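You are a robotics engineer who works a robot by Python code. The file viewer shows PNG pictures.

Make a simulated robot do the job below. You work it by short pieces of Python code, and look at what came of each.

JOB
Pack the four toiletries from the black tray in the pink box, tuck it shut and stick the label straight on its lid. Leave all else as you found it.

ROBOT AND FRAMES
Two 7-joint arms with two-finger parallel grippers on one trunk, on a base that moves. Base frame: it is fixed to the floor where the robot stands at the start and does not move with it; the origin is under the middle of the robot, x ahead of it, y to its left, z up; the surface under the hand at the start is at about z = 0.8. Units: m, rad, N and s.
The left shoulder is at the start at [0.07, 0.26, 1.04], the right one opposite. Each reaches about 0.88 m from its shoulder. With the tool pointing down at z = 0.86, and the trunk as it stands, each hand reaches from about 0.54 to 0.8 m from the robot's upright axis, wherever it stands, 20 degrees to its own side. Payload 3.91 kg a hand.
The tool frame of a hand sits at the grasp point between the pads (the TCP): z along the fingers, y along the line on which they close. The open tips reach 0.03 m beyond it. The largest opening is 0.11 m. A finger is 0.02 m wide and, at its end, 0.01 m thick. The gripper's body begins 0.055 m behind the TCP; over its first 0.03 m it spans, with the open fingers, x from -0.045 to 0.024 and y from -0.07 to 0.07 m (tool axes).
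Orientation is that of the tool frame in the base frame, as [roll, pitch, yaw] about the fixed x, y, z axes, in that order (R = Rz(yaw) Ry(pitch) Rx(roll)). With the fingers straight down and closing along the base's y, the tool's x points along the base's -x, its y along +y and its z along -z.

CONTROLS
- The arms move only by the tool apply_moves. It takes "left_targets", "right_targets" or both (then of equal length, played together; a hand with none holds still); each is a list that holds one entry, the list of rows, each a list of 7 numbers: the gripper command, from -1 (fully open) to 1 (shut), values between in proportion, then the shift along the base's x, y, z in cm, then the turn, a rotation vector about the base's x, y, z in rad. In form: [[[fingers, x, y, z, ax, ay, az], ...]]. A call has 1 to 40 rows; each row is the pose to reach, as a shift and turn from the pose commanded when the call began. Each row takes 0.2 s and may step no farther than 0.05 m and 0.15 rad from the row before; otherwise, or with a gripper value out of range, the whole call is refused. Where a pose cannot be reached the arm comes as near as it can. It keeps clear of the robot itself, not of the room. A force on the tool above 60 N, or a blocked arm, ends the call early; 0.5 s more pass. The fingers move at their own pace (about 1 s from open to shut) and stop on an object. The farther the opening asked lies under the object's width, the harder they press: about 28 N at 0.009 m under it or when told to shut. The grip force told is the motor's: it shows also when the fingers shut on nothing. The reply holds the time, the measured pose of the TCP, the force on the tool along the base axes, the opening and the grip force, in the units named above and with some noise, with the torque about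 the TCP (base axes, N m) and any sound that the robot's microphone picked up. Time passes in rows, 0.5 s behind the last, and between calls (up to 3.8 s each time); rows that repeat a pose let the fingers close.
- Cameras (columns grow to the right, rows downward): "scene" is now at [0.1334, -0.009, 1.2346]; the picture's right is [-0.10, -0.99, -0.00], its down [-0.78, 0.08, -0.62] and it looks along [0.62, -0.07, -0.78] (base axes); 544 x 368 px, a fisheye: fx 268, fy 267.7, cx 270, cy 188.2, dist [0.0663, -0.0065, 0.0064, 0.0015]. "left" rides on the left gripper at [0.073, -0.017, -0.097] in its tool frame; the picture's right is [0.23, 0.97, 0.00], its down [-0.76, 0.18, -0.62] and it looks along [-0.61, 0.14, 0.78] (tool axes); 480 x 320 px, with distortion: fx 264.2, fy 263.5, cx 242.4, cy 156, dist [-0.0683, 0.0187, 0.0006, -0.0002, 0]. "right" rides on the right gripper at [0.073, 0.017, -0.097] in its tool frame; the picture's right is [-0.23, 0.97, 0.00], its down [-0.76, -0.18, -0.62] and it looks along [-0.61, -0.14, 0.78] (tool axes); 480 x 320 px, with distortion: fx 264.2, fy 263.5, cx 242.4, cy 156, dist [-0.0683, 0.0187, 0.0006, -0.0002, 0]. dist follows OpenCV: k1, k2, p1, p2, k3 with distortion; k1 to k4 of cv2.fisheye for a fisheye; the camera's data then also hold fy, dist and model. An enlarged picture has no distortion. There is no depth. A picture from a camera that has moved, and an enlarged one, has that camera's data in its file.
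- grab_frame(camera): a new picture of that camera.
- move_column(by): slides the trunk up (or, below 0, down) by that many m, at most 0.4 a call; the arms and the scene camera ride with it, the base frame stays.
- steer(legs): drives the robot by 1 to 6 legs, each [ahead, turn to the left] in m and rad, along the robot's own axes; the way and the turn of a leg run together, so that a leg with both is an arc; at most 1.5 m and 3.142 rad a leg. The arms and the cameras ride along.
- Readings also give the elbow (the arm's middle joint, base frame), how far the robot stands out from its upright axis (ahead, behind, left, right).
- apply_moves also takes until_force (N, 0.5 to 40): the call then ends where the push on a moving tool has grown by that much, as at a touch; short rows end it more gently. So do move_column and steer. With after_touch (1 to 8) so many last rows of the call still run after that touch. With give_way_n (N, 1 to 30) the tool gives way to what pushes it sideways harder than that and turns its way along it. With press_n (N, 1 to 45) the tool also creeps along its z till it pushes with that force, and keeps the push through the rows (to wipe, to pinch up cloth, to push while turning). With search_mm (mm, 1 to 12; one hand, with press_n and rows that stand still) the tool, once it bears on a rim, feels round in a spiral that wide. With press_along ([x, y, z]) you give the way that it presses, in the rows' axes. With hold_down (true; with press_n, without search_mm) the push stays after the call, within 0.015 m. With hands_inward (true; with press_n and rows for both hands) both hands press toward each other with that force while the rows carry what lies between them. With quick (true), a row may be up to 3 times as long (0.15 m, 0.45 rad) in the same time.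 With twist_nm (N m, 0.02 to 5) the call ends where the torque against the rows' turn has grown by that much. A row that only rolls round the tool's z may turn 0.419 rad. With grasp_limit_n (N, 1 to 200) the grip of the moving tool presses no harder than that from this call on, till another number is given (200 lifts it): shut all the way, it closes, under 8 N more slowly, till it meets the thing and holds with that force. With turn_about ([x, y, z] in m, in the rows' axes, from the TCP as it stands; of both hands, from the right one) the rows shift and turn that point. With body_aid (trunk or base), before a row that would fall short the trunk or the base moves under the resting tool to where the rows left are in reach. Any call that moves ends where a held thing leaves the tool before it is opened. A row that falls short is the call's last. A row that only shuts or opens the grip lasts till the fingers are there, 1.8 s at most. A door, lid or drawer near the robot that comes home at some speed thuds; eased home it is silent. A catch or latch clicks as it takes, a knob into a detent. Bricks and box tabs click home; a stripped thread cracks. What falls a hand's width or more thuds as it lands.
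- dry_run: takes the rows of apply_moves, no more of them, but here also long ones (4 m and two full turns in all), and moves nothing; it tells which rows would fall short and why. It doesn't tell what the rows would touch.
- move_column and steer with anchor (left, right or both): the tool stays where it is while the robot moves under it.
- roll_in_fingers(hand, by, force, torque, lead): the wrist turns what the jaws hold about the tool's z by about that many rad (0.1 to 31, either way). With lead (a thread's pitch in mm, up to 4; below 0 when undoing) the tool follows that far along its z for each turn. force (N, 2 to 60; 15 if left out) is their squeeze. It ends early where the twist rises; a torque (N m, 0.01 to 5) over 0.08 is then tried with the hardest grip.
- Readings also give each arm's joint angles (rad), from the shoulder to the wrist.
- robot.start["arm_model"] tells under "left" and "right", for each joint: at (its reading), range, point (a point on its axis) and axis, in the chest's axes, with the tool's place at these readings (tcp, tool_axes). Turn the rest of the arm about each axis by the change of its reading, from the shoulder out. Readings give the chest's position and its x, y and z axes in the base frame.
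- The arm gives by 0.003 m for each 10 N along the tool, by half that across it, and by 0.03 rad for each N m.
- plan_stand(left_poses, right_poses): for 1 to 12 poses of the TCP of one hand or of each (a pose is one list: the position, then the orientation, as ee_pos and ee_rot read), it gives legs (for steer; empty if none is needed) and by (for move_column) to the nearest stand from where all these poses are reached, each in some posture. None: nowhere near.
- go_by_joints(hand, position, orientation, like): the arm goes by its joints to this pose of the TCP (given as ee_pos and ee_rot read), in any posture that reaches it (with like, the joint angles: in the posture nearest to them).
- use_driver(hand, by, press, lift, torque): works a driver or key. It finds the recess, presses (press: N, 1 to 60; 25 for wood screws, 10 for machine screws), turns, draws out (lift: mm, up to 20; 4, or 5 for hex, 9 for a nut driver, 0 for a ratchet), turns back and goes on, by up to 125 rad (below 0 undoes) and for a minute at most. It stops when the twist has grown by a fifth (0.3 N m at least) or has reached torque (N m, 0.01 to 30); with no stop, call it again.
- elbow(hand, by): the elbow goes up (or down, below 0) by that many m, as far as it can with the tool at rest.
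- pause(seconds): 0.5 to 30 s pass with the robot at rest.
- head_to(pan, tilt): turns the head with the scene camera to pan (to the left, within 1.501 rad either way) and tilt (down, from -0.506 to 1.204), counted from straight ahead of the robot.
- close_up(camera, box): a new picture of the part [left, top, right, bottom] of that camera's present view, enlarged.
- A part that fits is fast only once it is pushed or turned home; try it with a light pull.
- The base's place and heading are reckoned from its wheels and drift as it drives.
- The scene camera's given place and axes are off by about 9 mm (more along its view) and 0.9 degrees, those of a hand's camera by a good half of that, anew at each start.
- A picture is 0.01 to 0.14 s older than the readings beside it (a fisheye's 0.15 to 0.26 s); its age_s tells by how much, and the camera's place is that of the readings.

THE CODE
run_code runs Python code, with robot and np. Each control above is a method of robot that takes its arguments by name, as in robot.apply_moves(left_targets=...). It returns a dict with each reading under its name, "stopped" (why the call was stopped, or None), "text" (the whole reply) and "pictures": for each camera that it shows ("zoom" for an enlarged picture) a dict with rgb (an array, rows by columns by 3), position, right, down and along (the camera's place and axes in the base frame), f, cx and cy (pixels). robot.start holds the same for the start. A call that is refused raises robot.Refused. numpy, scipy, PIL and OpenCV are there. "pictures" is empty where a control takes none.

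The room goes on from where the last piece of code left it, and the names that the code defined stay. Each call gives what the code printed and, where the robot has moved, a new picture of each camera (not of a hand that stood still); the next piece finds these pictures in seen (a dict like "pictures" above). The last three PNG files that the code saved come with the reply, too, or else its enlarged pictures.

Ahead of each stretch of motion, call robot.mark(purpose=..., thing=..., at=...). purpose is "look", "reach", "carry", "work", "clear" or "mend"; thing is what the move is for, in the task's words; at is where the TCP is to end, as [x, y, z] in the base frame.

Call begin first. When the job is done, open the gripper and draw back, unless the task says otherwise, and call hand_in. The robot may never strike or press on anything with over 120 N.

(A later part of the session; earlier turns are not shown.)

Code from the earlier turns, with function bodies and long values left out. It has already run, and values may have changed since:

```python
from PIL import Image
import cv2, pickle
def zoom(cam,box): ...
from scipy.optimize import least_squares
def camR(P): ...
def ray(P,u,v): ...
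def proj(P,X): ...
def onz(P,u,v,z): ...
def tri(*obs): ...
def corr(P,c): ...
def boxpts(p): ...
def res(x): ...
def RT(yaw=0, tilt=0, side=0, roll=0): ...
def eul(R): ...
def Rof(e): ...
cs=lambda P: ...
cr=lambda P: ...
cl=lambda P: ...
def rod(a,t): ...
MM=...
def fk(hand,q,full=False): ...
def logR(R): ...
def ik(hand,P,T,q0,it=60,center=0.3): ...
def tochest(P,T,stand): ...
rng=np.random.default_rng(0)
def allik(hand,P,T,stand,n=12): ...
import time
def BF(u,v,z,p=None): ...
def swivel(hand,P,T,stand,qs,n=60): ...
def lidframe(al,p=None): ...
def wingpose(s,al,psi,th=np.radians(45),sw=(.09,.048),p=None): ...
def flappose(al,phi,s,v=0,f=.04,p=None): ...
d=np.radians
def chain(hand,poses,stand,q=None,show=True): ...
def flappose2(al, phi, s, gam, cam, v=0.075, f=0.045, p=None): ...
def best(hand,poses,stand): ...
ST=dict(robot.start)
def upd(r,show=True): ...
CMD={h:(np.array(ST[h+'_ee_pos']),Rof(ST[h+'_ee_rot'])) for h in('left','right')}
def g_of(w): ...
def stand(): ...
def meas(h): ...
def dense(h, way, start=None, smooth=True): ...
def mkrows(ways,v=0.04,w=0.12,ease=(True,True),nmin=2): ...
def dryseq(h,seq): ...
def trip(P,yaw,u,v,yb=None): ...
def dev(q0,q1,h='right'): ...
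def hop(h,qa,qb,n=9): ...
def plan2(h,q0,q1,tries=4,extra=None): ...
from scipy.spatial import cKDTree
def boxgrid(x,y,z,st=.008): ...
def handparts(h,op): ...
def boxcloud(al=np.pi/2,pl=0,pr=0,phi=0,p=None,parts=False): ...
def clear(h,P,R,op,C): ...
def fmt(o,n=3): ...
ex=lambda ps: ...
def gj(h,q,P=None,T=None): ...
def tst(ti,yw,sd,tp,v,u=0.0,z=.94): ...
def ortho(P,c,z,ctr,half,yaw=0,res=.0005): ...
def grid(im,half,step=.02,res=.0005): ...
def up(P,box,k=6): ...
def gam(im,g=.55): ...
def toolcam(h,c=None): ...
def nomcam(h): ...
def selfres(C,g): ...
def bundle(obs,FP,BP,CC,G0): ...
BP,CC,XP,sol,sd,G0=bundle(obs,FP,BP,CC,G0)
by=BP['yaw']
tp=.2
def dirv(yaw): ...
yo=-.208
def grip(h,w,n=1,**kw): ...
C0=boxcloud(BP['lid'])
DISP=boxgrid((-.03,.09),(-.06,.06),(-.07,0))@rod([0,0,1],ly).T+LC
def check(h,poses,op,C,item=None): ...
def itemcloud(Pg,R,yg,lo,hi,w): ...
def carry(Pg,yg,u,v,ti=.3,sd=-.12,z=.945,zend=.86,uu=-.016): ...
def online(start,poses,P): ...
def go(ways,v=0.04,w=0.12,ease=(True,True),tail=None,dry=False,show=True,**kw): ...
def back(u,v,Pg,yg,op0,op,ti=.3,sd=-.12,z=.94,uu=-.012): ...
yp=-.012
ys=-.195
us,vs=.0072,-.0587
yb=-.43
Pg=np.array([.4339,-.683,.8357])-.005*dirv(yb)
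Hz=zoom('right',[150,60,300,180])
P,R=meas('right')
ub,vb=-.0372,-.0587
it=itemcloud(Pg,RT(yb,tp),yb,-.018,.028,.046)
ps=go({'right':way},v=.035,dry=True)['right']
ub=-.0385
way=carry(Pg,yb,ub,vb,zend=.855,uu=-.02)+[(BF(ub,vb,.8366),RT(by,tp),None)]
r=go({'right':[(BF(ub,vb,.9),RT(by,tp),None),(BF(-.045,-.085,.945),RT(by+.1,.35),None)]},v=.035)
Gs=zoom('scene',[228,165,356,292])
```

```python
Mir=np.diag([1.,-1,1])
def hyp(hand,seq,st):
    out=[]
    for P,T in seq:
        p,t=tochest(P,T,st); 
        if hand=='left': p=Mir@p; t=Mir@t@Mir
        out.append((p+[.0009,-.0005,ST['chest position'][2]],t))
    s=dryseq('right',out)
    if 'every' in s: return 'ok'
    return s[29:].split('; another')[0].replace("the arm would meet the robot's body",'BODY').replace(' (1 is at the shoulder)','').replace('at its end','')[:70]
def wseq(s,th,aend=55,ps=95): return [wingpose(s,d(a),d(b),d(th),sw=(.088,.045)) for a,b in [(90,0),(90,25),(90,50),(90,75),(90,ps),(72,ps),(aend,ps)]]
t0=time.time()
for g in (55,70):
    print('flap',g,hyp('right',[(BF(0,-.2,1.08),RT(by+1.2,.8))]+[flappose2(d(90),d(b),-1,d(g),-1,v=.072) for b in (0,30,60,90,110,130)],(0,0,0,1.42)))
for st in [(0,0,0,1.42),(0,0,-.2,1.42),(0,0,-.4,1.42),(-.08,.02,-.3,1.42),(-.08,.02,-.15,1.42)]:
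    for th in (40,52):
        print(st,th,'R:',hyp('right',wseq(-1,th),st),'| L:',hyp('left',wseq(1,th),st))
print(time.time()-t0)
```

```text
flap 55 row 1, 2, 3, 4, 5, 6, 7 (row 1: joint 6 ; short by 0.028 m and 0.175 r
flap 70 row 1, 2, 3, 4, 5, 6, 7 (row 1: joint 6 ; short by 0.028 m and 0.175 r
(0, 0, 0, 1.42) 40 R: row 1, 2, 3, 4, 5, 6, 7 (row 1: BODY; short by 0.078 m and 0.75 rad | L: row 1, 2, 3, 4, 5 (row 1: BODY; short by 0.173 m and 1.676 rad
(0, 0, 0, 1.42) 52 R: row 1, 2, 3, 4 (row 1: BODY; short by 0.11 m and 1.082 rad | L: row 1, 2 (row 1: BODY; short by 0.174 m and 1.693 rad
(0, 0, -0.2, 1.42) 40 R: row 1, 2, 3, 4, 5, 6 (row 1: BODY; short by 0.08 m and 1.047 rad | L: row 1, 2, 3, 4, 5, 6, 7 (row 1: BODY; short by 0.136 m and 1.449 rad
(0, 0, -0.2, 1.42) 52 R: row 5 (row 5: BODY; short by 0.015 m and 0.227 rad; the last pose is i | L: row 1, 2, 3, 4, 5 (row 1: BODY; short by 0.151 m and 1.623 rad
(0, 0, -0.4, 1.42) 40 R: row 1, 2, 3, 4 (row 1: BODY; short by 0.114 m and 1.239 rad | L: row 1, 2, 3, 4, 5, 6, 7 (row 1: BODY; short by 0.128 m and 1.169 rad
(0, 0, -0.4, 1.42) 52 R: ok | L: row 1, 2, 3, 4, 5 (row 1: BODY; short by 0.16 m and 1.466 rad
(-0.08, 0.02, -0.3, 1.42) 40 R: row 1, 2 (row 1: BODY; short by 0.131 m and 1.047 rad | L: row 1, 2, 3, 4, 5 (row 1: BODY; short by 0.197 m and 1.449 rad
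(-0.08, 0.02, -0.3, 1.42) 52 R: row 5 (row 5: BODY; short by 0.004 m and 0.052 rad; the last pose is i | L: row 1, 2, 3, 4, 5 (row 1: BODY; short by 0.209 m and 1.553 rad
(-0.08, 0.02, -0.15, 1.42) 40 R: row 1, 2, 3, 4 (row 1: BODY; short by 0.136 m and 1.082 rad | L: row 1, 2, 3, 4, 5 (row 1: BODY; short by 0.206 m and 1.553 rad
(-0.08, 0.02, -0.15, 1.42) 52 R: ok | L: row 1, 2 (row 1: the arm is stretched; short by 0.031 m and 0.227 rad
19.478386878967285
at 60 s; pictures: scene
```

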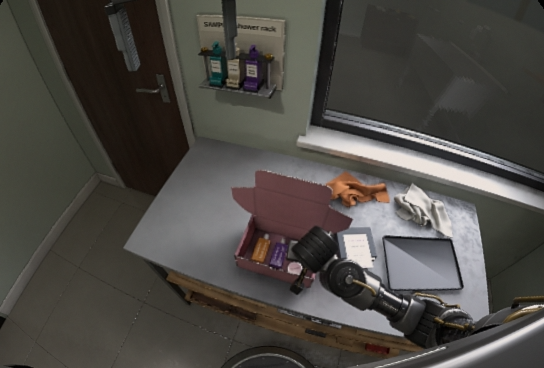

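```python
def follow(h,q,seq,st,start=None,Wt=None,gain=0.,step=(.01,.035)):
    q=np.array(q,float); rg=MM[h]['rg']; Wt=np.ones(7) if Wt is None else np.array(Wt); out=[]; traj=[]
    p0,t0=fk(h,q)
    for P,T in seq:
        p1,t1=tochest(P,T,st); rv=logR(t1@t0.T); n=max(1,int(np.ceil(max(np.linalg.norm(p1-p0)/step[0],np.linalg.norm(rv)/step[1]))))
        for i in range(1,n+1):
            p=p0+(p1-p0)*i/n; t=cv2.Rodrigues(rv*i/n)[0]@t0
            for k in range(2):
                pp,tt,pts,axs=fk(h,q,True); e=np.r_[p-pp,logR(t@tt.T)]; J=np.r_[np.cross(axs,pp-pts).T,axs.T]; free=Wt.copy()
                for _ in range(3):
                    Ji=(J*free).T@np.linalg.inv((J*free)@J.T+1e-5*np.eye(6)); dq=Ji@e
                    if gain and k==0: dq=dq+(np.eye(7)-Ji@J)@(free*gain*(rg.mean(1)-q)/(rg[:,1]-rg[:,0]))
                    bad=((q+dq>rg[:,1])|(q+dq<rg[:,0]))&(free>0)
                    if not bad.any(): break
                    free[bad]=0
                dq*=min(1,.3/(np.abs(dq).max()+1e-9)); q=np.clip(q+dq,rg[:,0],rg[:,1])
            traj.append(q.copy())
        pp,tt=fk(h,q); out.append((q.copy(),np.linalg.norm(np.r_[p1-pp,.3*logR(t1@tt.T)]))); p0,t0=p1,t1
    return out,np.array(traj)
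st0=(0.0009,-.0005,0,1.42)
Po=np.array([.4305,-.4852,.8365])-.002*dirv(yo)
tests=[([0.099,0.103,0.609,1.883,0.499,-1.815,-0.827],[(Po+[-.006,0,.045],RT(yo,tp)),(Po,RT(yo,tp))],[0.208,-0.035,0.691,1.447,0.396,-1.396,-0.881]),
([0.208,-0.035,0.691,1.447,0.396,-1.396,-0.881],[w[:2] for w in carry(Po,yo,-.003,.062)],[0.386,-0.147,-0.7,1.148,0.305,-1.44,0.812]),
([0.391,-0.154,-0.681,1.052,0.223,-1.354,0.878],[w[:2] for w in back(-.003,.062,np.array([.363,-.5635,.8365]),yp,0,0)],[0.244,0.019,1.03,1.429,0.279,-1.463,-1.293]),
([0.283,-0.04,-0.644,1.274,0.243,-1.421,0.806],[w[:2] for w in back(-.003,.003,np.array([.3129,-.6448,.8365]),ys,0,0)],[0.279,0.152,1.229,1.299,0.267,-1.424,-1.307]),
([0.129,0.087,-0.66,1.532,0.284,-1.48,0.784],[(BF(ub,vb,.9),RT(by,tp)),(BF(-.045,-.085,.945),RT(by+.1,.35))],[0.208,0.326,-0.887,1.967,0.278,-1.724,0.934])]
for g in (0,.02,.1):
    for qa_,sq,qe in tests: print(g,(follow('right',qa_,sq,st0,gain=g)[0][-1][0]-qe).round(2))
```

```text
0 [ 0.   -0.01  0.01  0.    0.02  0.01 -0.03]
0 [-0.   -0.   -0.   -0.    0.03  0.   -0.03]
0 [-0.   -0.    0.01  0.   -0.03  0.    0.02]
0 [-0.01 -0.   -0.    0.   -0.01 -0.01  0.02]
0 [ 0.    0.   -0.01  0.   -0.    0.    0.01]
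0.02 [-0.   -0.    0.01  0.   -0.01  0.    0.  ]
0.02 [-0.    0.01 -0.    0.   -0.02 -0.    0.02]
0.02 [-0.01  0.    0.01  0.   -0.07  0.    0.06]
0.02 [-0.01 -0.   -0.    0.01 -0.07 -0.01  0.07]
0.02 [ 0.    0.   -0.01  0.   -0.01  0.    0.02]
0.1 [-0.02  0.01  0.    0.01 -0.11 -0.    0.11]
0.1 [ 0.    0.02 -0.    0.01 -0.09 -0.01  0.09]
0.1 [-0.02  0.    0.02  0.01 -0.2  -0.    0.18]
0.1 [-0.04  0.    0.    0.01 -0.22 -0.01  0.21]
0.1 [-0.   -0.    0.    0.   -0.02  0.    0.02]
at 60 s; pictures: none, as the robot has not moved
```

```python
import re
def segd(p,a,b):
    u=b-a; s=np.clip((p-a)@u/(u@u),0,1); return np.linalg.norm(p-a-s*u)
def feats(h,q):
    p,t,pts,ax=fk(h,q,True); s=1 if h=='right' else -1; cam=p+t@np.array([.082,.019*s,-.108]); el=pts[3]; w5=pts[4]
    return dict(elb=el.round(3),w5=w5.round(2),camfore=round(segd(cam,el,w5),3),cam=cam.round(2))
def failcfg(q,seq,s,st=st0):
    m=re.search(r'\(row (\d+): (.*?); short by ([\d.]+) m and ([\d.]+) rad',s)
    if not m: return None
    i=int(m.group(1))-1; out,_=follow('right',q,seq[:i],st) if i else ([(np.array(q),0)],None); qq=out[-1][0]
    x,y,th,z=st; p0,t0=fk('right',qq); P0=p0+[x,y,z]; P1_,T1_=seq[i]; L=np.linalg.norm(np.array(P1_)-P0); A=np.linalg.norm(logR(T1_@t0.T))
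    f=1-(float(m.group(3))/L if L/.01>A/.035 else float(m.group(4))/A)
    o,_=follow('right',qq,[(P0+(np.array(P1_)-P0)*f,cv2.Rodrigues(logR(T1_@t0.T)*f)[0]@t0)],st); return m.group(2)[:22],o[-1][0]
qc=np.array(ST['right_joint angles']); t0=time.time(); FAIL=[]; OKC=[]
Pc,Rc=CMD['right']
for i in range(60):
    P=Pc+rng.uniform([-.2,-.2,-.1],[.15,.3,.2]); T=cv2.Rodrigues(rng.normal(size=3)*.55)[0]@RT(by,.7)
    seq=[(P,T)]; s=dryseq('right',seq); fc=failcfg(qc,seq,s)
    if fc is None: OKC.append(follow('right',qc,seq,st0)[0][-1][0])
    else: FAIL.append(fc)
print(time.time()-t0)
for why,q in FAIL: print(why,q.round(2),feats('right',q))
print('ok'); 
for q in OKC: print(q.round(2),feats('right',q))
```

```text
), 'camfore': np.float64(0.156), 'cam': array([ 0.29, -0.05, -0.48])}
joint 6 at its end (1  [ 0.8   0.61 -1.88  2.05 -0.07 -1.99  2.56] {'elb': array([ 0.298, -0.452, -0.235]), 'w5': array([ 0.29, -0.23, -0.32]), 'camfore': np.float64(0.161), 'cam': array([ 0.31, -0.15, -0.46])}
the arm would meet the [ 0.63 -0.22 -1.06  0.8   0.15 -1.95  1.06] {'elb': array([ 0.297, -0.15 , -0.284]), 'w5': array([ 0.44,  0.01, -0.36]), 'camfore': np.float64(0.108), 'cam': array([ 0.42,  0.05, -0.46])}
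joint 6 at its end (1  [ 0.59  0.35 -1.53  2.06 -0.07 -2.    1.48] {'elb': array([ 0.275, -0.359, -0.303]), 'w5': array([ 0.28, -0.13, -0.3 ]), 'camfore': np.float64(0.127), 'cam': array([ 0.25, -0.06, -0.4 ])}
joint 6 at its end (1  [ 0.67  0.48 -1.56  2.15 -0.06 -2.01  2.02] {'elb': array([ 0.289, -0.406, -0.273]), 'w5': array([ 0.29, -0.17, -0.28]), 'camfore': np.float64(0.148), 'cam': array([ 0.29, -0.08, -0.39])}
the arm would meet the [ 0.57 -0.2  -1.89  1.27 -0.05 -1.95  1.58] {'elb': array([ 0.259, -0.156, -0.312]), 'w5': array([ 0.23,  0.06, -0.4 ]), 'camfore': np.float64(0.134), 'cam': array([ 0.21,  0.09, -0.53])}
joint 3, 7 at its end  [ 1.29  0.26 -2.54  2.01  0.08 -1.65  2.97] {'elb': array([ 0.419, -0.34 , -0.126]), 'w5': array([ 0.33, -0.2 , -0.29]), 'camfore': np.float64(0.178), 'cam': array([ 0.34, -0.09, -0.44])}
joint 6 at its end (1  [ 0.71  0.58 -1.75  2.35 -0.42 -2.01  2.47] {'elb': array([ 0.283, -0.442, -0.256]), 'w5': array([ 0.25, -0.21, -0.26]), 'camfore': np.float64(0.159), 'cam': array([ 0.22, -0.12, -0.39])}
joint 6 at its end (1  [ 0.4   0.18 -0.75  1.8   0.21 -1.99  0.65] {'elb': array([ 0.237, -0.306, -0.337]), 'w5': array([ 0.4 , -0.15, -0.28]), 'camfore': np.float64(0.084), 'cam': array([ 0.39, -0.1 , -0.34])}
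joint 6 at its end (1  [ 0.41  0.29 -1.07  1.9   0.23 -1.98  1.24] {'elb': array([ 0.231, -0.343, -0.334]), 'w5': array([ 0.34, -0.14, -0.3 ]), 'camfore': np.float64(0.116), 'cam': array([ 0.34, -0.05, -0.38])}
joint 6 at its end (1  [ 0.34  0.33 -1.05  1.92  0.14 -1.99  0.94] {'elb': array([ 0.207, -0.357, -0.34 ]), 'w5': array([ 0.32, -0.15, -0.32]), 'camfore': np.float64(0.1), 'cam': array([ 0.3, -0.1, -0.4])}
joint 6 at its end (1  [ 0.2   0.12 -0.52  1.91  0.05 -2.01  0.97] {'elb': array([ 0.173, -0.291, -0.364]), 'w5': array([ 0.36, -0.17, -0.29]), 'camfore': np.float64(0.101), 'cam': array([ 0.37, -0.09, -0.35])}
joint 6 at its end (1  [ 0.44  0.26 -1.35  1.85  0.2  -1.99  1.55] {'elb': array([ 0.234, -0.329, -0.335]), 'w5': array([ 0.29, -0.1 , -0.34]), 'camfore': np.float64(0.131), 'cam': array([ 0.28, -0.01, -0.43])}
joint 6 at its end (1  [ 0.19  0.33 -0.65  1.95  0.01 -2.01  1.21] {'elb': array([ 0.164, -0.366, -0.352]), 'w5': array([ 0.34, -0.22, -0.31]), 'camfore': np.float64(0.113), 'cam': array([ 0.35, -0.14, -0.39])}
joint 6 at its end (1  [ 0.43  0.58 -1.15  2.09  0.12 -1.99  1.34] {'elb': array([ 0.22 , -0.445, -0.296]), 'w5': array([ 0.32, -0.23, -0.29]), 'camfore': np.float64(0.121), 'cam': array([ 0.32, -0.16, -0.39])}
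joint 6 at its end (1  [ 0.73  0.13 -1.8   1.43  0.08 -2.    1.85] {'elb': array([ 0.317, -0.278, -0.288]), 'w5': array([ 0.34, -0.07, -0.39]), 'camfore': np.float64(0.143), 'cam': array([ 0.35, -0.03, -0.52])}
the arm would meet the [-0.21 -0.01 -0.35  2.23  0.52 -1.79 -0.02] {'elb': array([ 0.019, -0.244, -0.376]), 'w5': array([ 0.23, -0.18, -0.3 ]), 'camfore': np.float64(0.068), 'cam': array([ 0.24, -0.14, -0.36])}
joint 3, 7 at its end  [ 1.1   0.16 -2.53  1.96 -0.45 -1.74  3.  ] {'elb': array([ 0.394, -0.302, -0.193]), 'w5': array([ 0.28, -0.16, -0.34]), 'camfore': np.float64(0.174), 'cam': array([ 0.24, -0.13, -0.51])}
the arm would meet the [-0.22 -0.16 -0.19  2.03  0.4  -1.71 -0.04] {'elb': array([ 0.02 , -0.193, -0.37 ]), 'w5': array([ 0.25, -0.16, -0.34]), 'camfore': np.float64(0.073), 'cam': array([ 0.25, -0.13, -0.4 ])}
ok
[ 0.56  0.21 -0.64  0.95  0.21 -1.66  0.74] {'elb': array([ 0.29 , -0.322, -0.303]), 'w5': array([ 0.5 , -0.26, -0.38]), 'camfore': np.float64(0.106), 'cam': array([ 0.51, -0.23, -0.49])}
[ 0.3  -0.13  0.1   2.11  0.41 -1.84 -0.9 ] {'elb': array([ 0.21 , -0.215, -0.35 ]), 'w5': array([ 0.39, -0.25, -0.2 ]), 'camfore': np.float64(0.079), 'cam': array([ 0.41, -0.28, -0.27])}
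[ 1.11  0.47 -2.56  1.9  -0.76 -1.75  2.42] {'elb': array([ 0.368, -0.415, -0.176]), 'w5': array([ 0.3 , -0.28, -0.35]), 'camfore': np.float64(0.17), 'cam': array([ 0.26, -0.35, -0.5 ])}
[ 0.44 -0.23 -0.97  1.36  0.26 -1.54  1.04] {'elb': array([ 0.242, -0.15 , -0.32 ]), 'w5': array([ 0.37,  0.04, -0.3 ]), 'camfore': np.float64(0.128), 'cam': array([ 0.38,  0.15, -0.38])}
[ 0.34  0.3  -1.15  1.93  0.11 -1.98  1.  ] {'elb': array([ 0.204, -0.345, -0.345]), 'w5': array([ 0.3 , -0.13, -0.32]), 'camfore': np.float64(0.104), 'cam': array([ 0.27, -0.07, -0.41])}
[ 0.25 -0.39  0.22  2.25  0.73 -2.   -1.34] {'elb': array([ 0.188, -0.124, -0.334]), 'w5': array([ 0.35, -0.21, -0.19]), 'camfore': np.float64(0.09), 'cam': array([ 0.37, -0.24, -0.28])}
[ 0.4  -0.09 -0.78  1.26  0.24 -1.19  0.95] {'elb': array([ 0.236, -0.203, -0.337]), 'w5': array([ 0.41, -0.05, -0.36]), 'camfore': np.float64(0.141), 'cam': array([ 0.45,  0.05, -0.45])}
[ 0.66  0.07 -1.65  1.83  0.11 -1.9   1.84] {'elb': array([ 0.302, -0.256, -0.301]), 'w5': array([ 0.28, -0.02, -0.3 ]), 'camfore': np.float64(0.147), 'cam': array([ 0.27,  0.08, -0.4 ])}
[ 0.22  0.34 -0.73  1.63  0.53 -1.6   1.31] {'elb': array([ 0.17 , -0.368, -0.35 ]), 'w5': array([ 0.35, -0.23, -0.38]), 'camfore': np.float64(0.138), 'cam': array([ 0.43, -0.16, -0.47])}
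[ 0.71 -0.05 -1.94  0.95  0.55 -1.47  2.09] {'elb': array([ 0.307, -0.212, -0.293]), 'w5': array([ 0.36, -0.05, -0.45]), 'camfore': np.float64(0.173), 'cam': array([ 0.45,  0.05, -0.57])}
[ 0.68  0.12 -2.11  1.58  0.48 -1.86  2.8 ] {'elb': array([ 0.294, -0.279, -0.305]), 'w5': array([ 0.23, -0.09, -0.42]), 'camfore': np.float64(0.169), 'cam': array([ 0.29,  0.04, -0.52])}
[ 0.52  0.7  -1.47  1.86  0.5  -0.86  0.77] {'elb': array([ 0.227, -0.481, -0.266]), 'w5': array([ 0.31, -0.28, -0.36]), 'camfore': np.float64(0.151), 'cam': array([ 0.37, -0.21, -0.48])}
[ 0.68 -0.19 -1.13  0.93  0.43 -1.66  1.68] {'elb': array([ 0.31 , -0.16 , -0.277]), 'w5': array([ 0.45,  0.02, -0.33]), 'camfore': np.float64(0.152), 'cam': array([ 0.52,  0.1 , -0.44])}
[ 0.32  0.46 -1.32  2.17  0.29 -1.89  2.11] {'elb': array([ 0.189, -0.401, -0.332]), 'w5': array([ 0.24, -0.17, -0.31]), 'camfore': np.float64(0.156), 'cam': array([ 0.27, -0.04, -0.38])}
[-0.06 -0.23  0.43  1.92  0.32 -1.57 -0.25] {'elb': array([ 0.076, -0.186, -0.372]), 'w5': array([ 0.29, -0.29, -0.36]), 'camfore': np.float64(0.082), 'cam': array([ 0.3 , -0.28, -0.44])}
[ 0.09  0.26 -1.31  1.86  0.07 -1.59  0.89] {'elb': array([ 0.112, -0.33 , -0.371]), 'w5': array([ 0.17, -0.1 , -0.39]), 'camfore': np.float64(0.118), 'cam': array([ 0.13, -0.04, -0.48])}
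[-0.11  0.85 -1.57  1.94  1.46 -0.18  1.66] {'elb': array([ 0.041, -0.523, -0.272]), 'w5': array([ 0.03, -0.33, -0.41]), 'camfore': np.float64(0.182), 'cam': array([ 0.18, -0.24, -0.46])}
[ 0.73  0.39 -1.37  2.16  0.07 -1.99  2.1 ] {'elb': array([ 0.316, -0.377, -0.264]), 'w5': array([ 0.33, -0.15, -0.22]), 'camfore': np.float64(0.151), 'cam': array([ 0.37, -0.02, -0.3 ])}
[ 0.39 -0.25 -0.99  1.83  0.29 -1.88  1.01] {'elb': array([ 0.222, -0.14 , -0.326]), 'w5': array([ 0.31,  0.04, -0.21]), 'camfore': np.float64(0.109), 'cam': array([ 0.3 ,  0.14, -0.24])}
[ 0.86  0.43 -2.13  1.9  -0.23 -1.8   1.89] {'elb': array([ 0.329, -0.393, -0.243]), 'w5': array([ 0.28, -0.2 , -0.36]), 'camfore': np.float64(0.153), 'cam': array([ 0.24, -0.18, -0.51])}
[ 0.72  0.13 -1.11  1.84  0.49 -1.87  2.02] {'elb': array([ 0.329, -0.283, -0.276]), 'w5': array([ 0.41, -0.07, -0.21]), 'camfore': np.float64(0.154), 'cam': array([ 0.5 ,  0.05, -0.23])}
[ 0.53  0.34 -1.59  1.94  0.34 -1.7   2.06] {'elb': array([ 0.256, -0.357, -0.316]), 'w5': array([ 0.26, -0.12, -0.34]), 'camfore': np.float64(0.163), 'cam': array([ 0.29,  0.01, -0.42])}
at 60 s; pictures: scene
```

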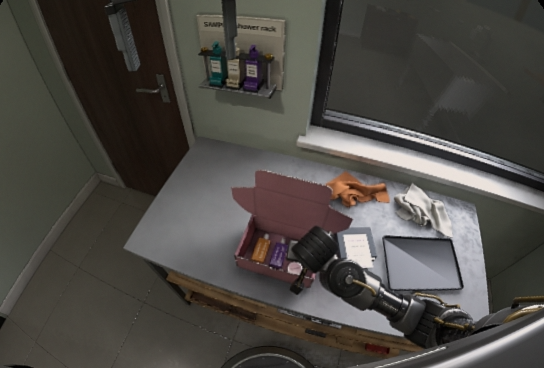

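```python
def camfore(h,q):
    p,t,pts,ax=fk(h,q,True); s=1 if h=='right' else -1; return segd(p+t@np.array([.082,.019*s,-.108]),pts[3],pts[4])
def margin(h,traj):
    rg=MM[h]['rg']; m=np.minimum(traj-rg[:,0],rg[:,1]-traj); m[:,1]=np.minimum(m[:,1],traj[:,1]+.2); mj=m.min(0); cf=min(camfore(h,q) for q in traj[::2])
    return min(mj.min(),(cf-.075)*10),int(mj.argmin())+1,cf
def evalseq(h,q,seq,st,show=False):
    out,traj=follow(h,q,seq,st); e=max(o[1] for o in out); m=margin(h,traj)
    if show:
        for (P,T),o in zip(seq,out): print('   ',np.round(P,3),o[0].round(2),round(o[1],3),fk(h,o[0],True)[2][3].round(2))
    return (m[0] if e<.003 else -e),m[1],round(m[2],3),out[-1][0]
al0=BP['lid']
def FPz(phi,gam,back=0.,out=0.,al=None):
    P,T=flappose2(al0 if al is None else al,phi,-1,gam,-1,v=.072,f=.04); h,e,n,y=lidframe(al0 if al is None else al)
    no=-(n*np.cos(phi)-e*np.sin(phi))   # outer normal of the flap
    return P-T[:,2]*back+no*(out+.0015),T
for gam_ in (55,65,75):
    g=d(gam_); Ppre,Tpre=FPz(0,g,back=.06)
    for via in [(BF(-.03,-.17,1.0),RT(by+.6,.75)),(BF(-.02,-.18,1.02),RT(by+.8,.9)),(BF(-.03,-.16,1.02),RT(by+.5,1.0))]:
        seq=[via,(Ppre-dirv(by)*.035,Tpre),(Ppre,Tpre)]+[FPz(d(b),g) for b in (0,30,60,90,122)]
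        print(gam_,evalseq('right',qc,seq,st0)[:3])
evalseq('right',qc,seq,st0,True)
```

```text
55 (np.float64(0.10828063547188105), 5, np.float64(0.114))
55 (np.float64(0.2244122304301226), 4, np.float64(0.114))
55 (np.float64(-0.38899831420684755), 2, np.float64(0.115))
65 (np.float64(0.22245387625175272), 4, np.float64(0.114))
65 (np.float64(0.2244122304301226), 4, np.float64(0.114))
65 (np.float64(-0.37671155782569593), 2, np.float64(0.115))
75 (np.float64(0.2263749434391671), 4, np.float64(0.114))
75 (np.float64(0.2244122304301226), 4, np.float64(0.114))
75 (np.float64(-0.3875879676668956), 2, np.float64(0.115))
    [ 0.405 -0.22   1.02 ] [ 1.26  0.48 -2.35  2.33 -0.77 -1.81  2.94] 0.017 [ 0.39 -0.41 -0.13]
    [ 0.474 -0.249  1.095] [ 1.57 -0.34 -2.4   2.5  -0.83 -1.88  2.94] 0.363 [ 0.42 -0.11 -0.02]
    [ 0.506 -0.262  1.095] [ 1.57 -0.33 -2.4   2.5  -0.83 -1.88  2.94] 0.388 [ 0.42 -0.12 -0.02]
    [ 0.529 -0.209  1.079] [ 1.58 -0.33 -2.4   2.5  -0.83 -1.88  2.94] 0.364 [ 0.42 -0.12 -0.02]
    [ 0.507 -0.2    1.074] [ 1.97 -0.4  -2.4   2.5  -0.83 -1.88  2.94] 0.356 [ 0.39 -0.09  0.11]
    [ 0.49  -0.192  1.058] [ 1.98 -0.22 -2.4   2.51 -1.13 -1.88  2.65] 0.316 [ 0.41 -0.16  0.12]
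    [ 0.483 -0.189  1.034] [ 1.8  -0.18 -2.4   2.37 -1.13 -1.88  1.94] 0.291 [ 0.43 -0.17  0.06]
    [ 0.488 -0.192  1.008] [ 1.84 -0.29 -2.4   2.22 -1.13 -1.88  1.51] 0.356 [ 0.42 -0.13  0.07]
at 60 s; pictures: none, as the robot has not moved
```

```python
g=d(63); Ppre,Tpre=FPz(0,g,back=.058)
via=(BF(-.02,-.185,1.02),RT(by+.85,.85))
appr=[via,(Ppre-dirv(by)*.03,Tpre),(Ppre,Tpre)]
seq=appr+[FPz(d(b),g) for b in (0,30,60,90,122)]
print(evalseq('right',qc,seq,st0,True)[:3]); print(dryseq('right',seq))
way=[(*appr[0],.04),(*appr[1],.035),(*appr[2],.03)]
ps=go({'right':way},dry=True)['right']; print(check('right',ps,.04,C0))
print(fmt(clear('right',*FPz(0,g),.03,C0),6))
for b in (30,60,90,110,122):
    C=boxcloud(al0,0,0,d(b)); C.pop('flap'); C['disp']=DISP; print(b,fmt(clear('right',*FPz(d(b),g),.007,C),5))
```

```text
[ 0.404 -0.247  1.02 ] [-0.23  0.38  0.11  2.29 -1.02 -0.85  0.89] 0.0 [ 0.02 -0.4  -0.35]
    [ 0.483 -0.243  1.111] [ 0.26  0.66 -0.01  1.91 -1.33  0.01  0.79] 0.0 [ 0.18 -0.49 -0.28]
    [ 0.51  -0.255  1.111] [ 0.34  0.66 -0.04  1.78 -1.34  0.03  0.73] 0.0 [ 0.2  -0.49 -0.27]
    [ 0.53  -0.207  1.085] [ 0.38  0.56 -0.13  1.71 -1.29 -0.07  0.67] 0.0 [ 0.22 -0.46 -0.29]
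    [ 0.505 -0.196  1.079] [ 0.14  0.52 -0.08  1.96 -1.03 -0.25  0.19] 0.0 [ 0.15 -0.45 -0.32]
    [ 0.486 -0.188  1.061] [-0.08  0.4  -0.04  1.99 -0.73 -0.22 -0.56] 0.0 [ 0.07 -0.41 -0.35]
    [ 0.478 -0.185  1.034] [-0.17  0.33 -0.08  1.84 -0.53  0.1  -1.26] 0.0 [ 0.04 -0.38 -0.36]
    [ 0.485 -0.187  1.005] [-0.09  0.36 -0.21  1.52 -0.45  0.57 -1.85] 0.0 [ 0.07 -0.39 -0.36]
(np.float64(-0.07386257870989404), 2, np.float64(0.1))
every row is in reach
17 rows; DRY: every row is in reach
fingers-flap 18@14 | fingers-walls 33@0 | fingers-wingR 56@7 | fingers-lid 61@14 | fingers-disp 72@2 | body-wingR 86@2
fingers-flap 14 fingers-lid 34 body-flap 42 fingers-wingR 50 cam-wingR 50 body-lid 77
30 fingers-lid 31 fingers-wingR 47 cam-wingR 48 body-wingR 76 body-lid 77
60 fingers-lid 31 cam-wingR 40 fingers-wingR 45 body-wingR 69 body-lid 77
90 cam-wingR 30 fingers-lid 31 fingers-wingR 42 body-wingR 57 wrist-wingR 75
110 fingers-lid 25 cam-wingR 27 body-wingR 30 fingers-wingR 36 body-walls 46
122 body-wingR 12 fingers-lid 20 cam-wingR 28 body-walls 30 fingers-wingR 30
at 60 s; pictures: scene
```

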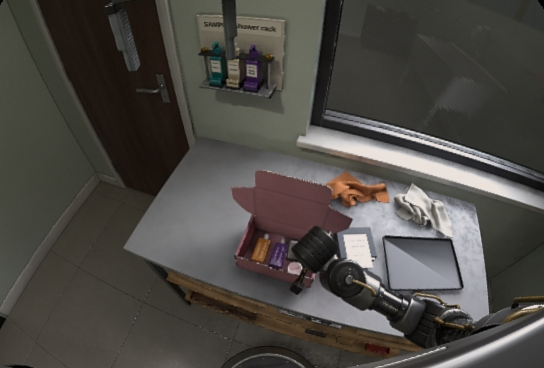

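```python
def slerp(R0,R1,f): return cv2.Rodrigues(logR(R1@R0.T)*f)[0]@R0
def findvia(h,q,start,seq,st,C,op,nv=1,n=150,clr=.03,sp=.04,sr=.3,init=None):
    tr=cKDTree(np.vstack(list(C.values()))); HPt=np.vstack([v[::7] for v in handparts(h,op).values()])
    def cost(vs):
        L=[start]+vs+[seq[0]]; c=0
        for (a,A),(b,B) in zip(L[:-1],L[1:]):
            c+=3*np.linalg.norm(b-a)+.5*np.linalg.norm(logR(B@A.T))
            for f in(.25,.5,.75,1): c+=60*max(0,clr-tr.query(HPt@slerp(A,B,f).T+a+(b-a)*f,distance_upper_bound=.2)[0].min())
        out,traj=follow(h,q,vs+seq,st,step=(.02,.07)); e=max(o[1] for o in out); m=margin(h,traj)[0]
        return c+.15*np.abs(np.diff(np.vstack([q,traj]),axis=0)).sum()+30*e+10*max(0,.15-m)
    vs=init or [(start[0]+(seq[0][0]-start[0])*(i+1)/(nv+1),slerp(start[1],seq[0][1],(i+1)/(nv+1))) for i in range(nv)]; cb=cost(vs)
    for i in range(n):
        k=rng.choice([1,.4,.15]) ; j=rng.integers(len(vs)); v2=list(vs); v2[j]=(vs[j][0]+rng.normal(size=3)*sp*k,cv2.Rodrigues(rng.normal(size=3)*sr*k)[0]@vs[j][1]); c=cost(v2)
        if c<cb: vs,cb=v2,c
    return vs,cb
t0=time.time()
tailseq=[(Ppre-dirv(by)*.02-Tpre[:,2]*.005,Tpre),(Ppre,Tpre)]+[FPz(d(b),g) for b in (0,60,122)]
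vs,cb=findvia('right',qc,CMD['right'],tailseq,st0,C0,.04,n=200,clr=.02,init=[via]); print(cb,time.time()-t0)
print(evalseq('right',qc,vs+tailseq,st0,True)[:3]); print(dryseq('right',vs+tailseq))
way=[(*vs[0],.04),(*tailseq[0],.032),(*tailseq[1],.03)]
ps=go({'right':way},dry=True)['right']; print(check('right',ps,.036,C0)); o,tj=follow('right',qc,ps,st0); print(np.array([x[0] for x in o]).round(2))
```

```text
3.4388093188715767 29.856091260910034
    [ 0.42  -0.24   0.997] [ 0.06  0.95 -0.96  2.16  0.21 -0.62  0.66] 0.0 [ 0.1  -0.55 -0.24]
    [ 0.49  -0.251  1.114] [ 0.62  1.11 -0.92  1.93 -0.55  0.2   0.97] 0.0 [ 0.19 -0.59 -0.14]
    [ 0.51  -0.255  1.111] [ 0.66  1.08 -0.93  1.86 -0.59  0.24  0.95] 0.0 [ 0.21 -0.58 -0.15]
    [ 0.53  -0.207  1.085] [ 0.68  0.94 -0.97  1.79 -0.59  0.15  0.92] 0.0 [ 0.24 -0.55 -0.18]
    [ 0.486 -0.188  1.061] [ 0.29  0.92 -1.02  2.01  0.13 -0.17 -0.32] 0.0 [ 0.16 -0.54 -0.24]
    [ 0.485 -0.187  1.005] [ 0.2   0.67 -1.12  1.51  0.58  0.55 -1.32] 0.0 [ 0.15 -0.47 -0.3 ]
(np.float64(0.30696205195807846), 6, np.float64(0.114))
every row is in reach
17 rows; DRY: every row is in reach
fingers-flap 21@15 | fingers-walls 30@0 | fingers-wingR 41@10 | fingers-lid 57@12 | fingers-disp 61@4 | body-wingR 73@4
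[[ 0.2   0.36 -0.9   1.99  0.27 -1.68  0.93]
 [ 0.17  0.42 -0.89  2.03  0.25 -1.6   0.89]
 [ 0.13  0.48 -0.88  2.07  0.24 -1.48  0.85]
 [ 0.08  0.54 -0.84  2.11  0.21 -1.36  0.79]
 [ 0.02  0.59 -0.77  2.13  0.13 -1.23  0.76]
 [-0.01  0.66 -0.75  2.15  0.08 -1.1   0.76]
 [-0.03  0.73 -0.75  2.16  0.07 -0.97  0.73]
 [-0.05  0.8  -0.74  2.17  0.07 -0.83  0.7 ]
 [-0.06  0.85 -0.74  2.17  0.07 -0.7   0.66]
 [-0.05  0.92 -0.74  2.16  0.01 -0.57  0.68]
 [ 0.03  1.   -0.74  2.17 -0.12 -0.46  0.79]
 [ 0.13  1.07 -0.73  2.17 -0.25 -0.34  0.9 ]
 [ 0.24  1.11 -0.72  2.15 -0.39 -0.2   0.97]
 [ 0.36  1.11 -0.72  2.09 -0.51 -0.04  1.  ]
 [ 0.47  1.08 -0.73  1.98 -0.63  0.13  0.96]
 [ 0.53  1.05 -0.74  1.89 -0.68  0.2   0.93]
 [ 0.56  1.03 -0.75  1.85 -0.7   0.22  0.92]]
at 60 s; pictures: scene
```

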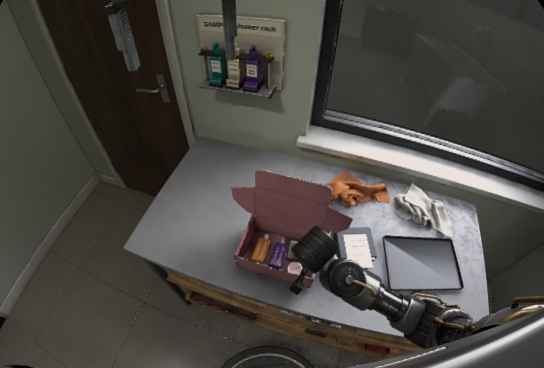

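```python
robot.mark(purpose='reach',thing='tuck flap of the pink box',at=FPz(0,g)[0].tolist())
r=go({'right':way},v=.035)
def overlay(P,c,C,k=2,col=(0,255,0)):
    im=cv2.resize(np.ascontiguousarray(P['rgb']),None,fx=k,fy=k,interpolation=cv2.INTER_CUBIC); Q=corr(P,CC[c])
    for L in C:
        X=np.vstack([np.linspace(a,b,14) for a,b in zip(L[:-1],L[1:])]); X=X[((X-Q['position'])@Q['along'])>.02]
        if len(X)==0: continue
        for u,v in proj(Q,X):
            if abs(u)<3000 and abs(v)<3000: cv2.circle(im,(int((u+.5)*k),int((v+.5)*k)),1,col,-1)
    return im
def outline(al,pl,pr,phi,p=None):
    p=dict(p or BP,lid=al,wl=pl,wr=pr,fa=phi); q=boxpts(p)
    return [[q[k] for k in ks] for ks in (['FLt','FRt','BRt','BLt','FLt','FLb','FRb','FRt'],['lid0L','lid1L','lid1R','lid0R'],['w0L','w1L','w2L'],['w0R','w1R','w2R'],['f0L','f1L','f2L','f2R','f1R','f0R'])]
Hr=robot.grab_frame(camera='right')['pictures']['right']
Image.fromarray(overlay(Hr,'r',outline(al0,0,0,0))).save('o.png')
```

```text
right stopped:  pos [ 0.5112 -0.2556  1.1123] err mm [ 1.  -0.8  1. ] rot err [-0.002  0.    -0.001] F [-0.2, 0.7, 0.2] tq [-0.01, 0.0, 0.0] open 0.0298 grip 0.2 q [0.522, 1.007, -0.674, 1.847, -0.757, 0.208, 0.901] chest 1.4196
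at 63 s; pictures: scene, right, o.png
```

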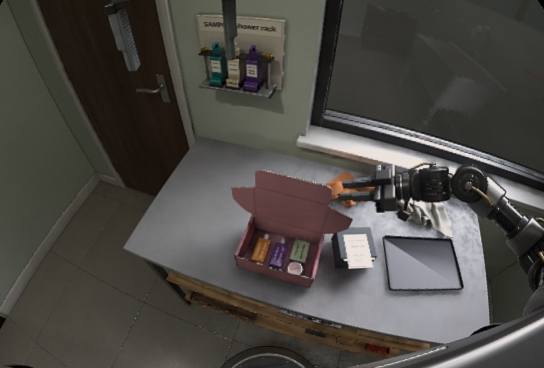

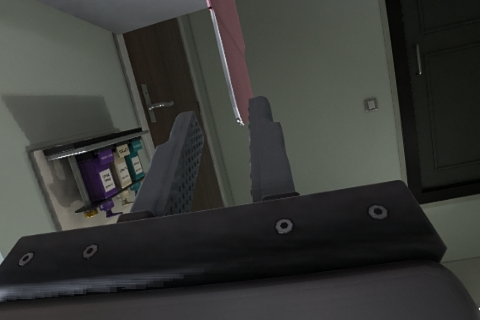

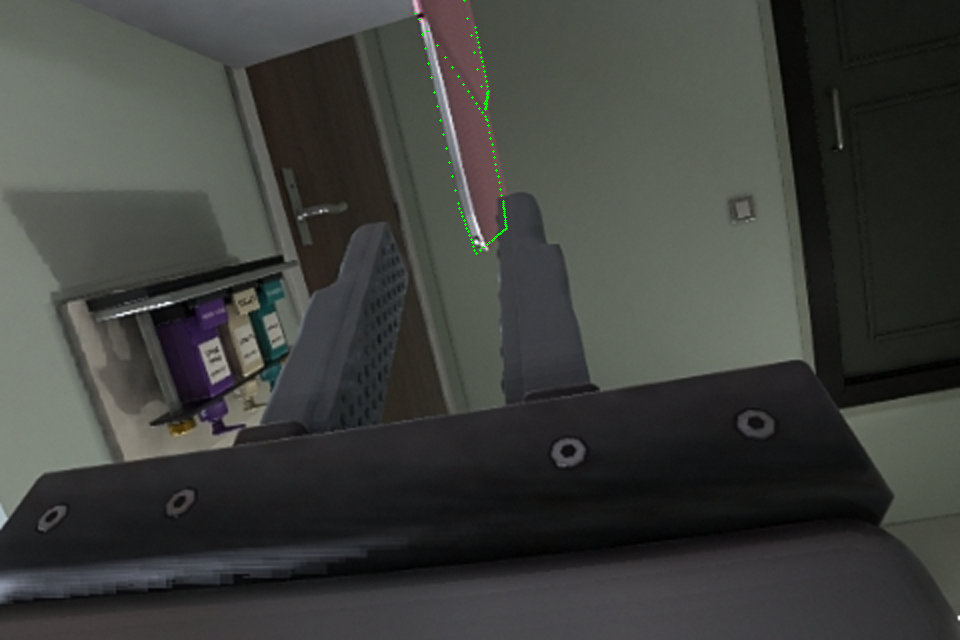

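```python
Hz=zoom('right',[170,0,290,140]); Q=cr(Hz)
h_,e_,n_,y_=lidframe(al0)
im=cv2.resize(np.ascontiguousarray(Hz['rgb']),None,fx=2,fy=2,interpolation=cv2.INTER_CUBIC)
for off,col in((0,(0,255,0)),(.003,(0,255,255)),(-.003,(255,0,0))):
    X=[h_+e_*(BP['L']+f)-y_*BP['fw']+n_*off for f in np.linspace(0,.057,12)]+[h_+e_*BP['L']-y_*BP['hw']+n_*off]
    for u,v in proj(Q,X): cv2.circle(im,(int(u*2+1),int(v*2+1)),2,col,-1)
Image.fromarray(im).save('o.png')
Gs=zoom('scene',[300,160,400,240]); Image.fromarray(overlay(Gs,'s',outline(al0,0,0,0),1)).save('p.png')
```

```text
at 63 s; pictures: o.png, p.png
```

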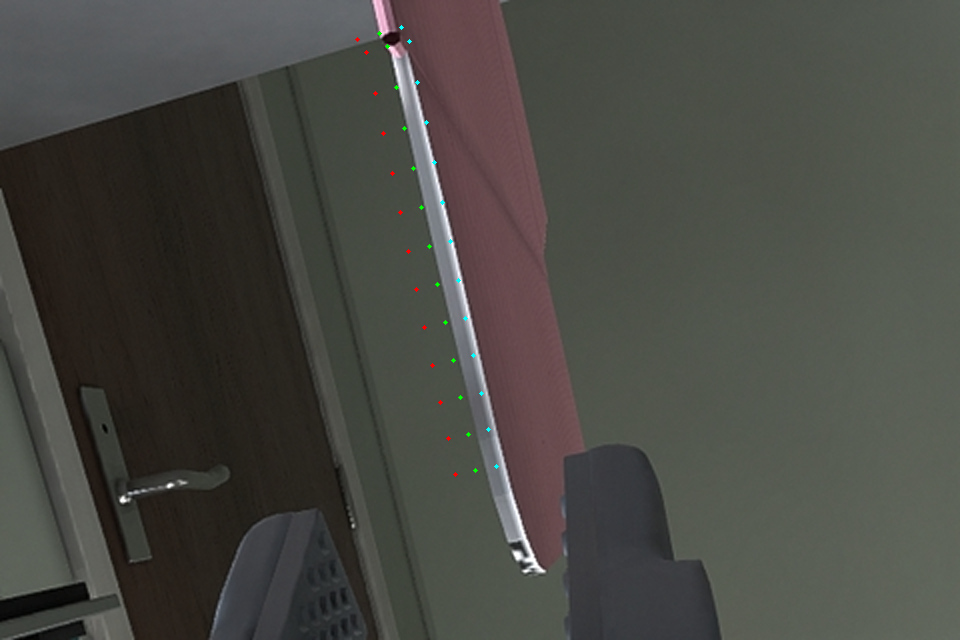

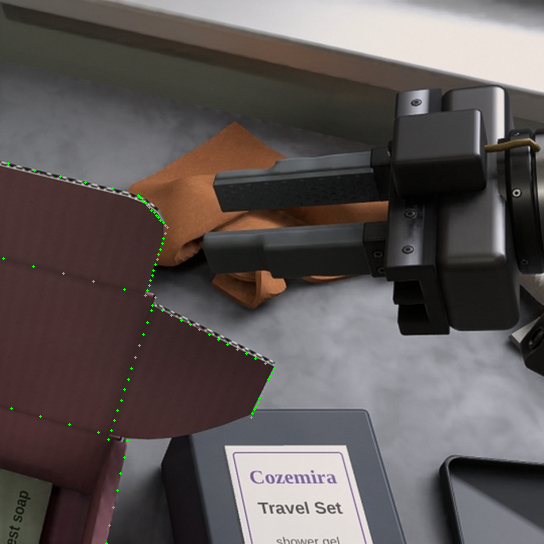

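```python
alm=1.581
def FPz(phi,gam,back=0.,out=0.,al=None):
    al=alm if al is None else al
    P,T=flappose2(al,phi,-1,gam,-1,v=.072,f=.04); h,e,n,y=lidframe(al); no=-(n*np.cos(phi)-e*np.sin(phi))
    return P-T[:,2]*back+no*out,T
r=go({'right':[(*FPz(0,g,back=.03),.022),(*FPz(0,g),.012)]},v=.02,tail={'right':[.006,.006]})
robot.mark(purpose='work',thing='tuck flap of the pink box',at=FPz(d(122),g)[0].tolist())
r=go({'right':[(*FPz(d(b),g),None) for b in range(10,61,10)]},w=.1)
Gs=zoom('scene',[228,160,380,292]); Image.fromarray(overlay(Gs,'s',outline(alm,0,0,d(60)),2)).save('p.png')
```

```text
right stopped:  pos [ 0.5268 -0.2066  1.0855] err mm [ 0.3 -1.1  0.4] rot err [ 0.004 -0.    -0.   ] F [0.1, -0.2, 0.0] tq [-0.01, 0.01, -0.04] open 0.0076 grip 0.0 q [0.55, 0.867, -0.73, 1.789, -0.75, 0.106, 0.848] chest 1.4196
right stopped:  pos [ 0.4836 -0.1867  1.0614] err mm [0.  0.3 2.7] rot err [ 0.005 -0.002  0.003] F [-1.5, 0.6, 4.6] tq [0.01, 0.14, 0.03] open 0.0079 grip 4.7 q [0.127, 0.833, -0.744, 2.011, -0.045, -0.155, -0.393] chest 1.4207
at 69 s; pictures: scene, right, p.png
```

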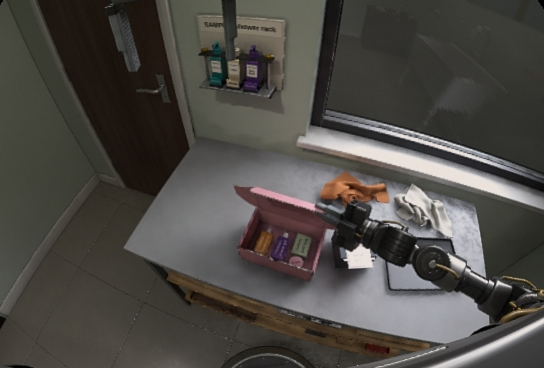

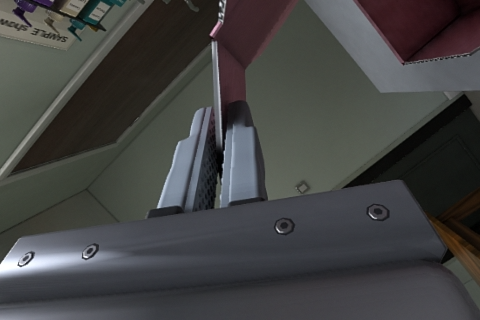

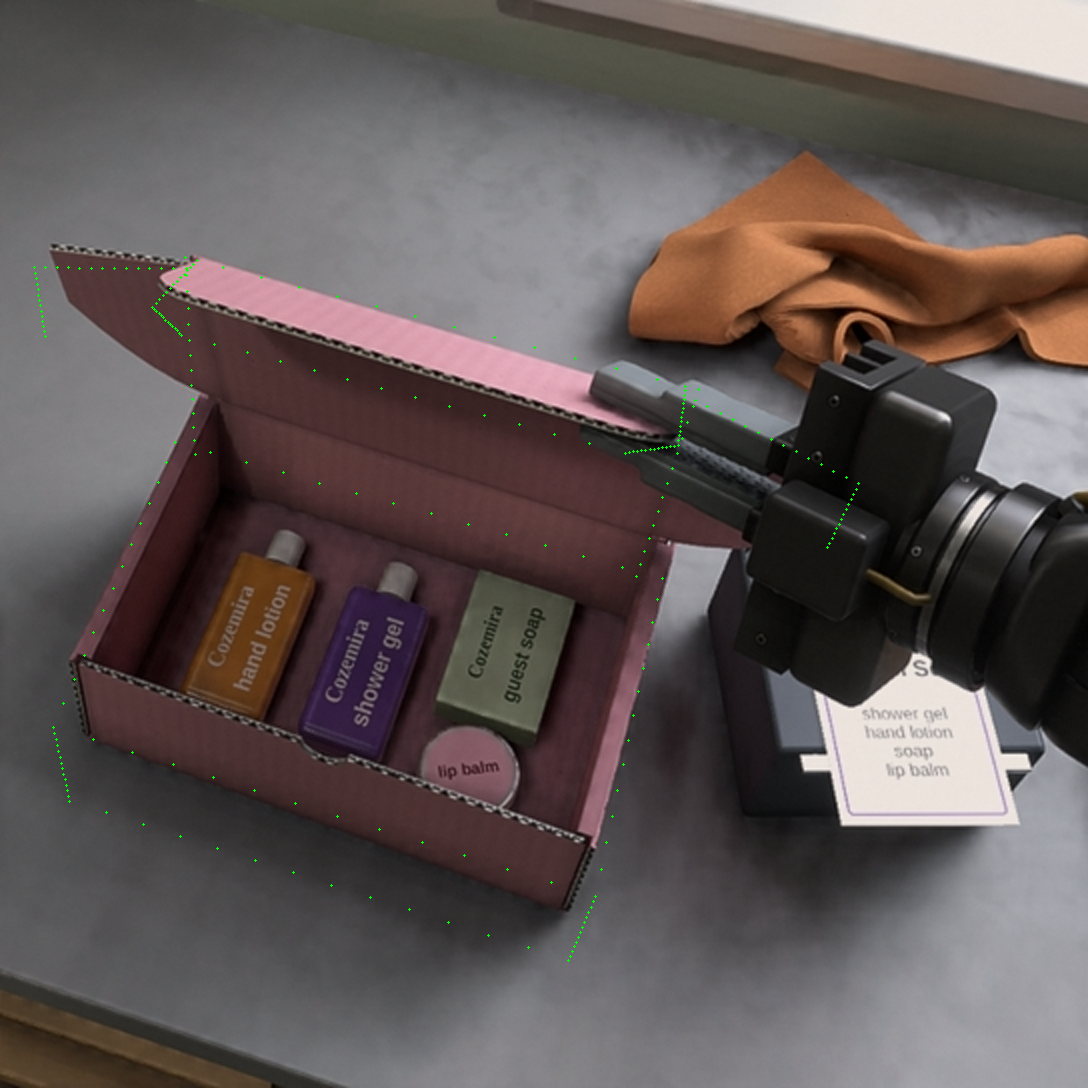

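```python
Ga=zoom('scene',[230,175,290,275]); Gb=zoom('scene',[285,195,345,290])
r=robot.pause(seconds=.5) if False else None
def fitstate(ob,p0,free=('cx','cy','yaw','lid','wl','wr','fa'),prior=None):
    def res(x):
        p=dict(p0,**dict(zip(free,x))); q=boxpts(p); r=[]
        for c,P,n,u,v,w in ob: r+=list((proj(corr(P,CC[c]),q[n])[0]-[u,v])/P['f']/0.002*w)
        r+=[(xx-p0[k])/3 for k,xx in zip(free,x)]
        for k,(m,s) in (prior or {}).items(): r.append((p[k]-m)/s)
        return np.array(r)
    s=least_squares(res,[p0[k] for k in free],loss='soft_l1'); p=dict(p0,**dict(zip(free,map(float,s.x)))); sd=np.sqrt(np.diag(np.linalg.inv(s.jac.T@s.jac)))
    print({k:(round(p[k],4) if k in('cx','cy') else round(np.degrees(p[k]),1)) for k in free},'sd',sd.round(3),'res',s.fun[:2*len(ob)].round(1)); return p
ob=[('s',Gs,n,u/2,v/2,w) for n,u,v,w in [('FLt',70,660,1),('FLb',88,736,1),('FRt',594,848,1),('FRb',568,909,1),('BLt',198,396,1),('BRt',674,545,1),('w1L',51,248,1),('w2L',69,301,1),('f2L',178,291,.3),('f2R',645,437,.3),('f0L',200,259,.6)]]
B1=fitstate(ob,dict(BP,lid=1.35,fa=.8),free=('cx','cy','yaw','lid','wl','fa'))
Image.fromarray(overlay(Gs,'s',outline(B1['lid'],B1['wl'],0,B1['fa'],B1),2)).save('p.png')
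```

```text
{'cx': 0.5197, 'cy': -0.0943, 'yaw': np.float64(-26.1), 'lid': np.float64(79.7), 'wl': np.float64(-1.0), 'fa': np.float64(37.4)} sd [0.001 0.001 0.006 0.019 0.03  0.072] res [ 0.2  0.2 -0.8  0.5 -0.1 -0.4 -0.1  1.2  0.9 -0.7  0.2 -0.7 -0.2 -0.1 -0.2 -0.1  0.8  0.5 -1.5 -0.6  0.3  0.2]
at 69 s; pictures: p.png
```

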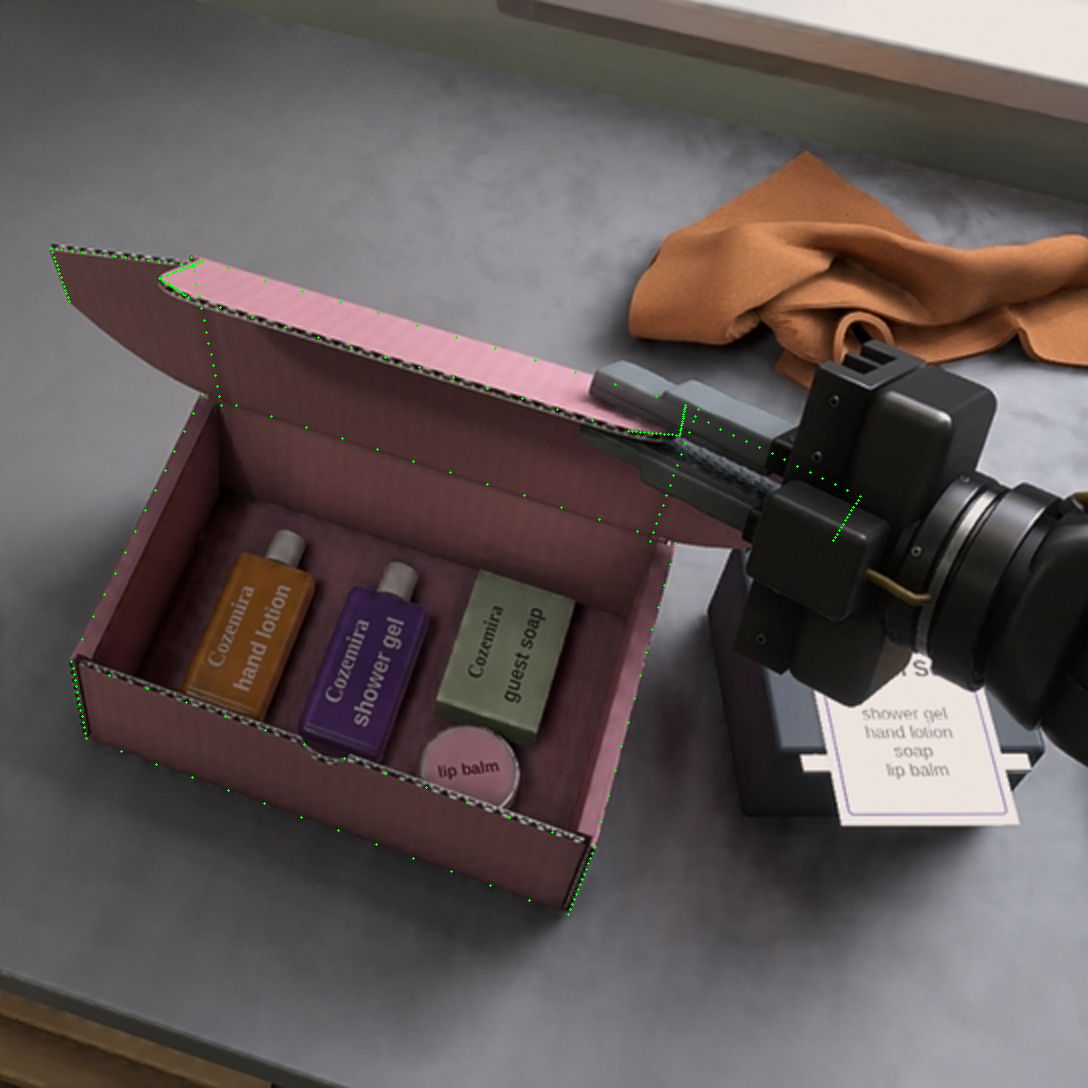

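```python
def crease(p,al,v): 
    h,e,n,y=lidframe(al,p); return h+e*p['L']+y*v
P,R=CMD['right']; Pm,Rm=meas('right')
c_old=crease(BP,alm,-.085); c_new=crease(B1,B1['lid']-.012,-.085); print('crease in tool',R.T@(c_old-P),Rm.T@(c_new-Pm),c_old,c_new)
yv=lidframe(0,B1)[3]
def arc(P,R,c0,c1,ang,f):
    Rr=rod(-yv,ang*f); return c0+(c1-c0)*f+Rr@(P-c0),Rr@R
c_tgt=crease(B1,d(86),-.085)-[0,0,.001]
way=[(*arc(P,R,c_new,c_tgt,d(28),f),None) for f in (.25,.5,.75,1)]
r=go({'right':way},w=.08)
Gs=zoom('scene',[228,160,380,292]); Image.fromarray(overlay(Gs,'s',outline(d(86),0,0,d(74),B1),2)).save('p.png')
```

```text
crease in tool [ 0.0415 -0.      0.0366] [0.0387 0.0088 0.0329] [ 0.5314 -0.1927  1.0315] [ 0.5233 -0.1907  1.0288]
right stopped:  pos [ 0.4903 -0.1908  1.0402] err mm [-0.6 -0.3  1.1] rot err [-0.001 -0.005  0.002] F [-0.8, -0.3, 2.3] tq [0.03, 0.12, 0.0] open 0.0073 grip 3.5 q [0.068, 0.744, -0.778, 1.854, 0.164, 0.093, -0.955] chest 1.4207
at 71 s; pictures: scene, right, p.png
```

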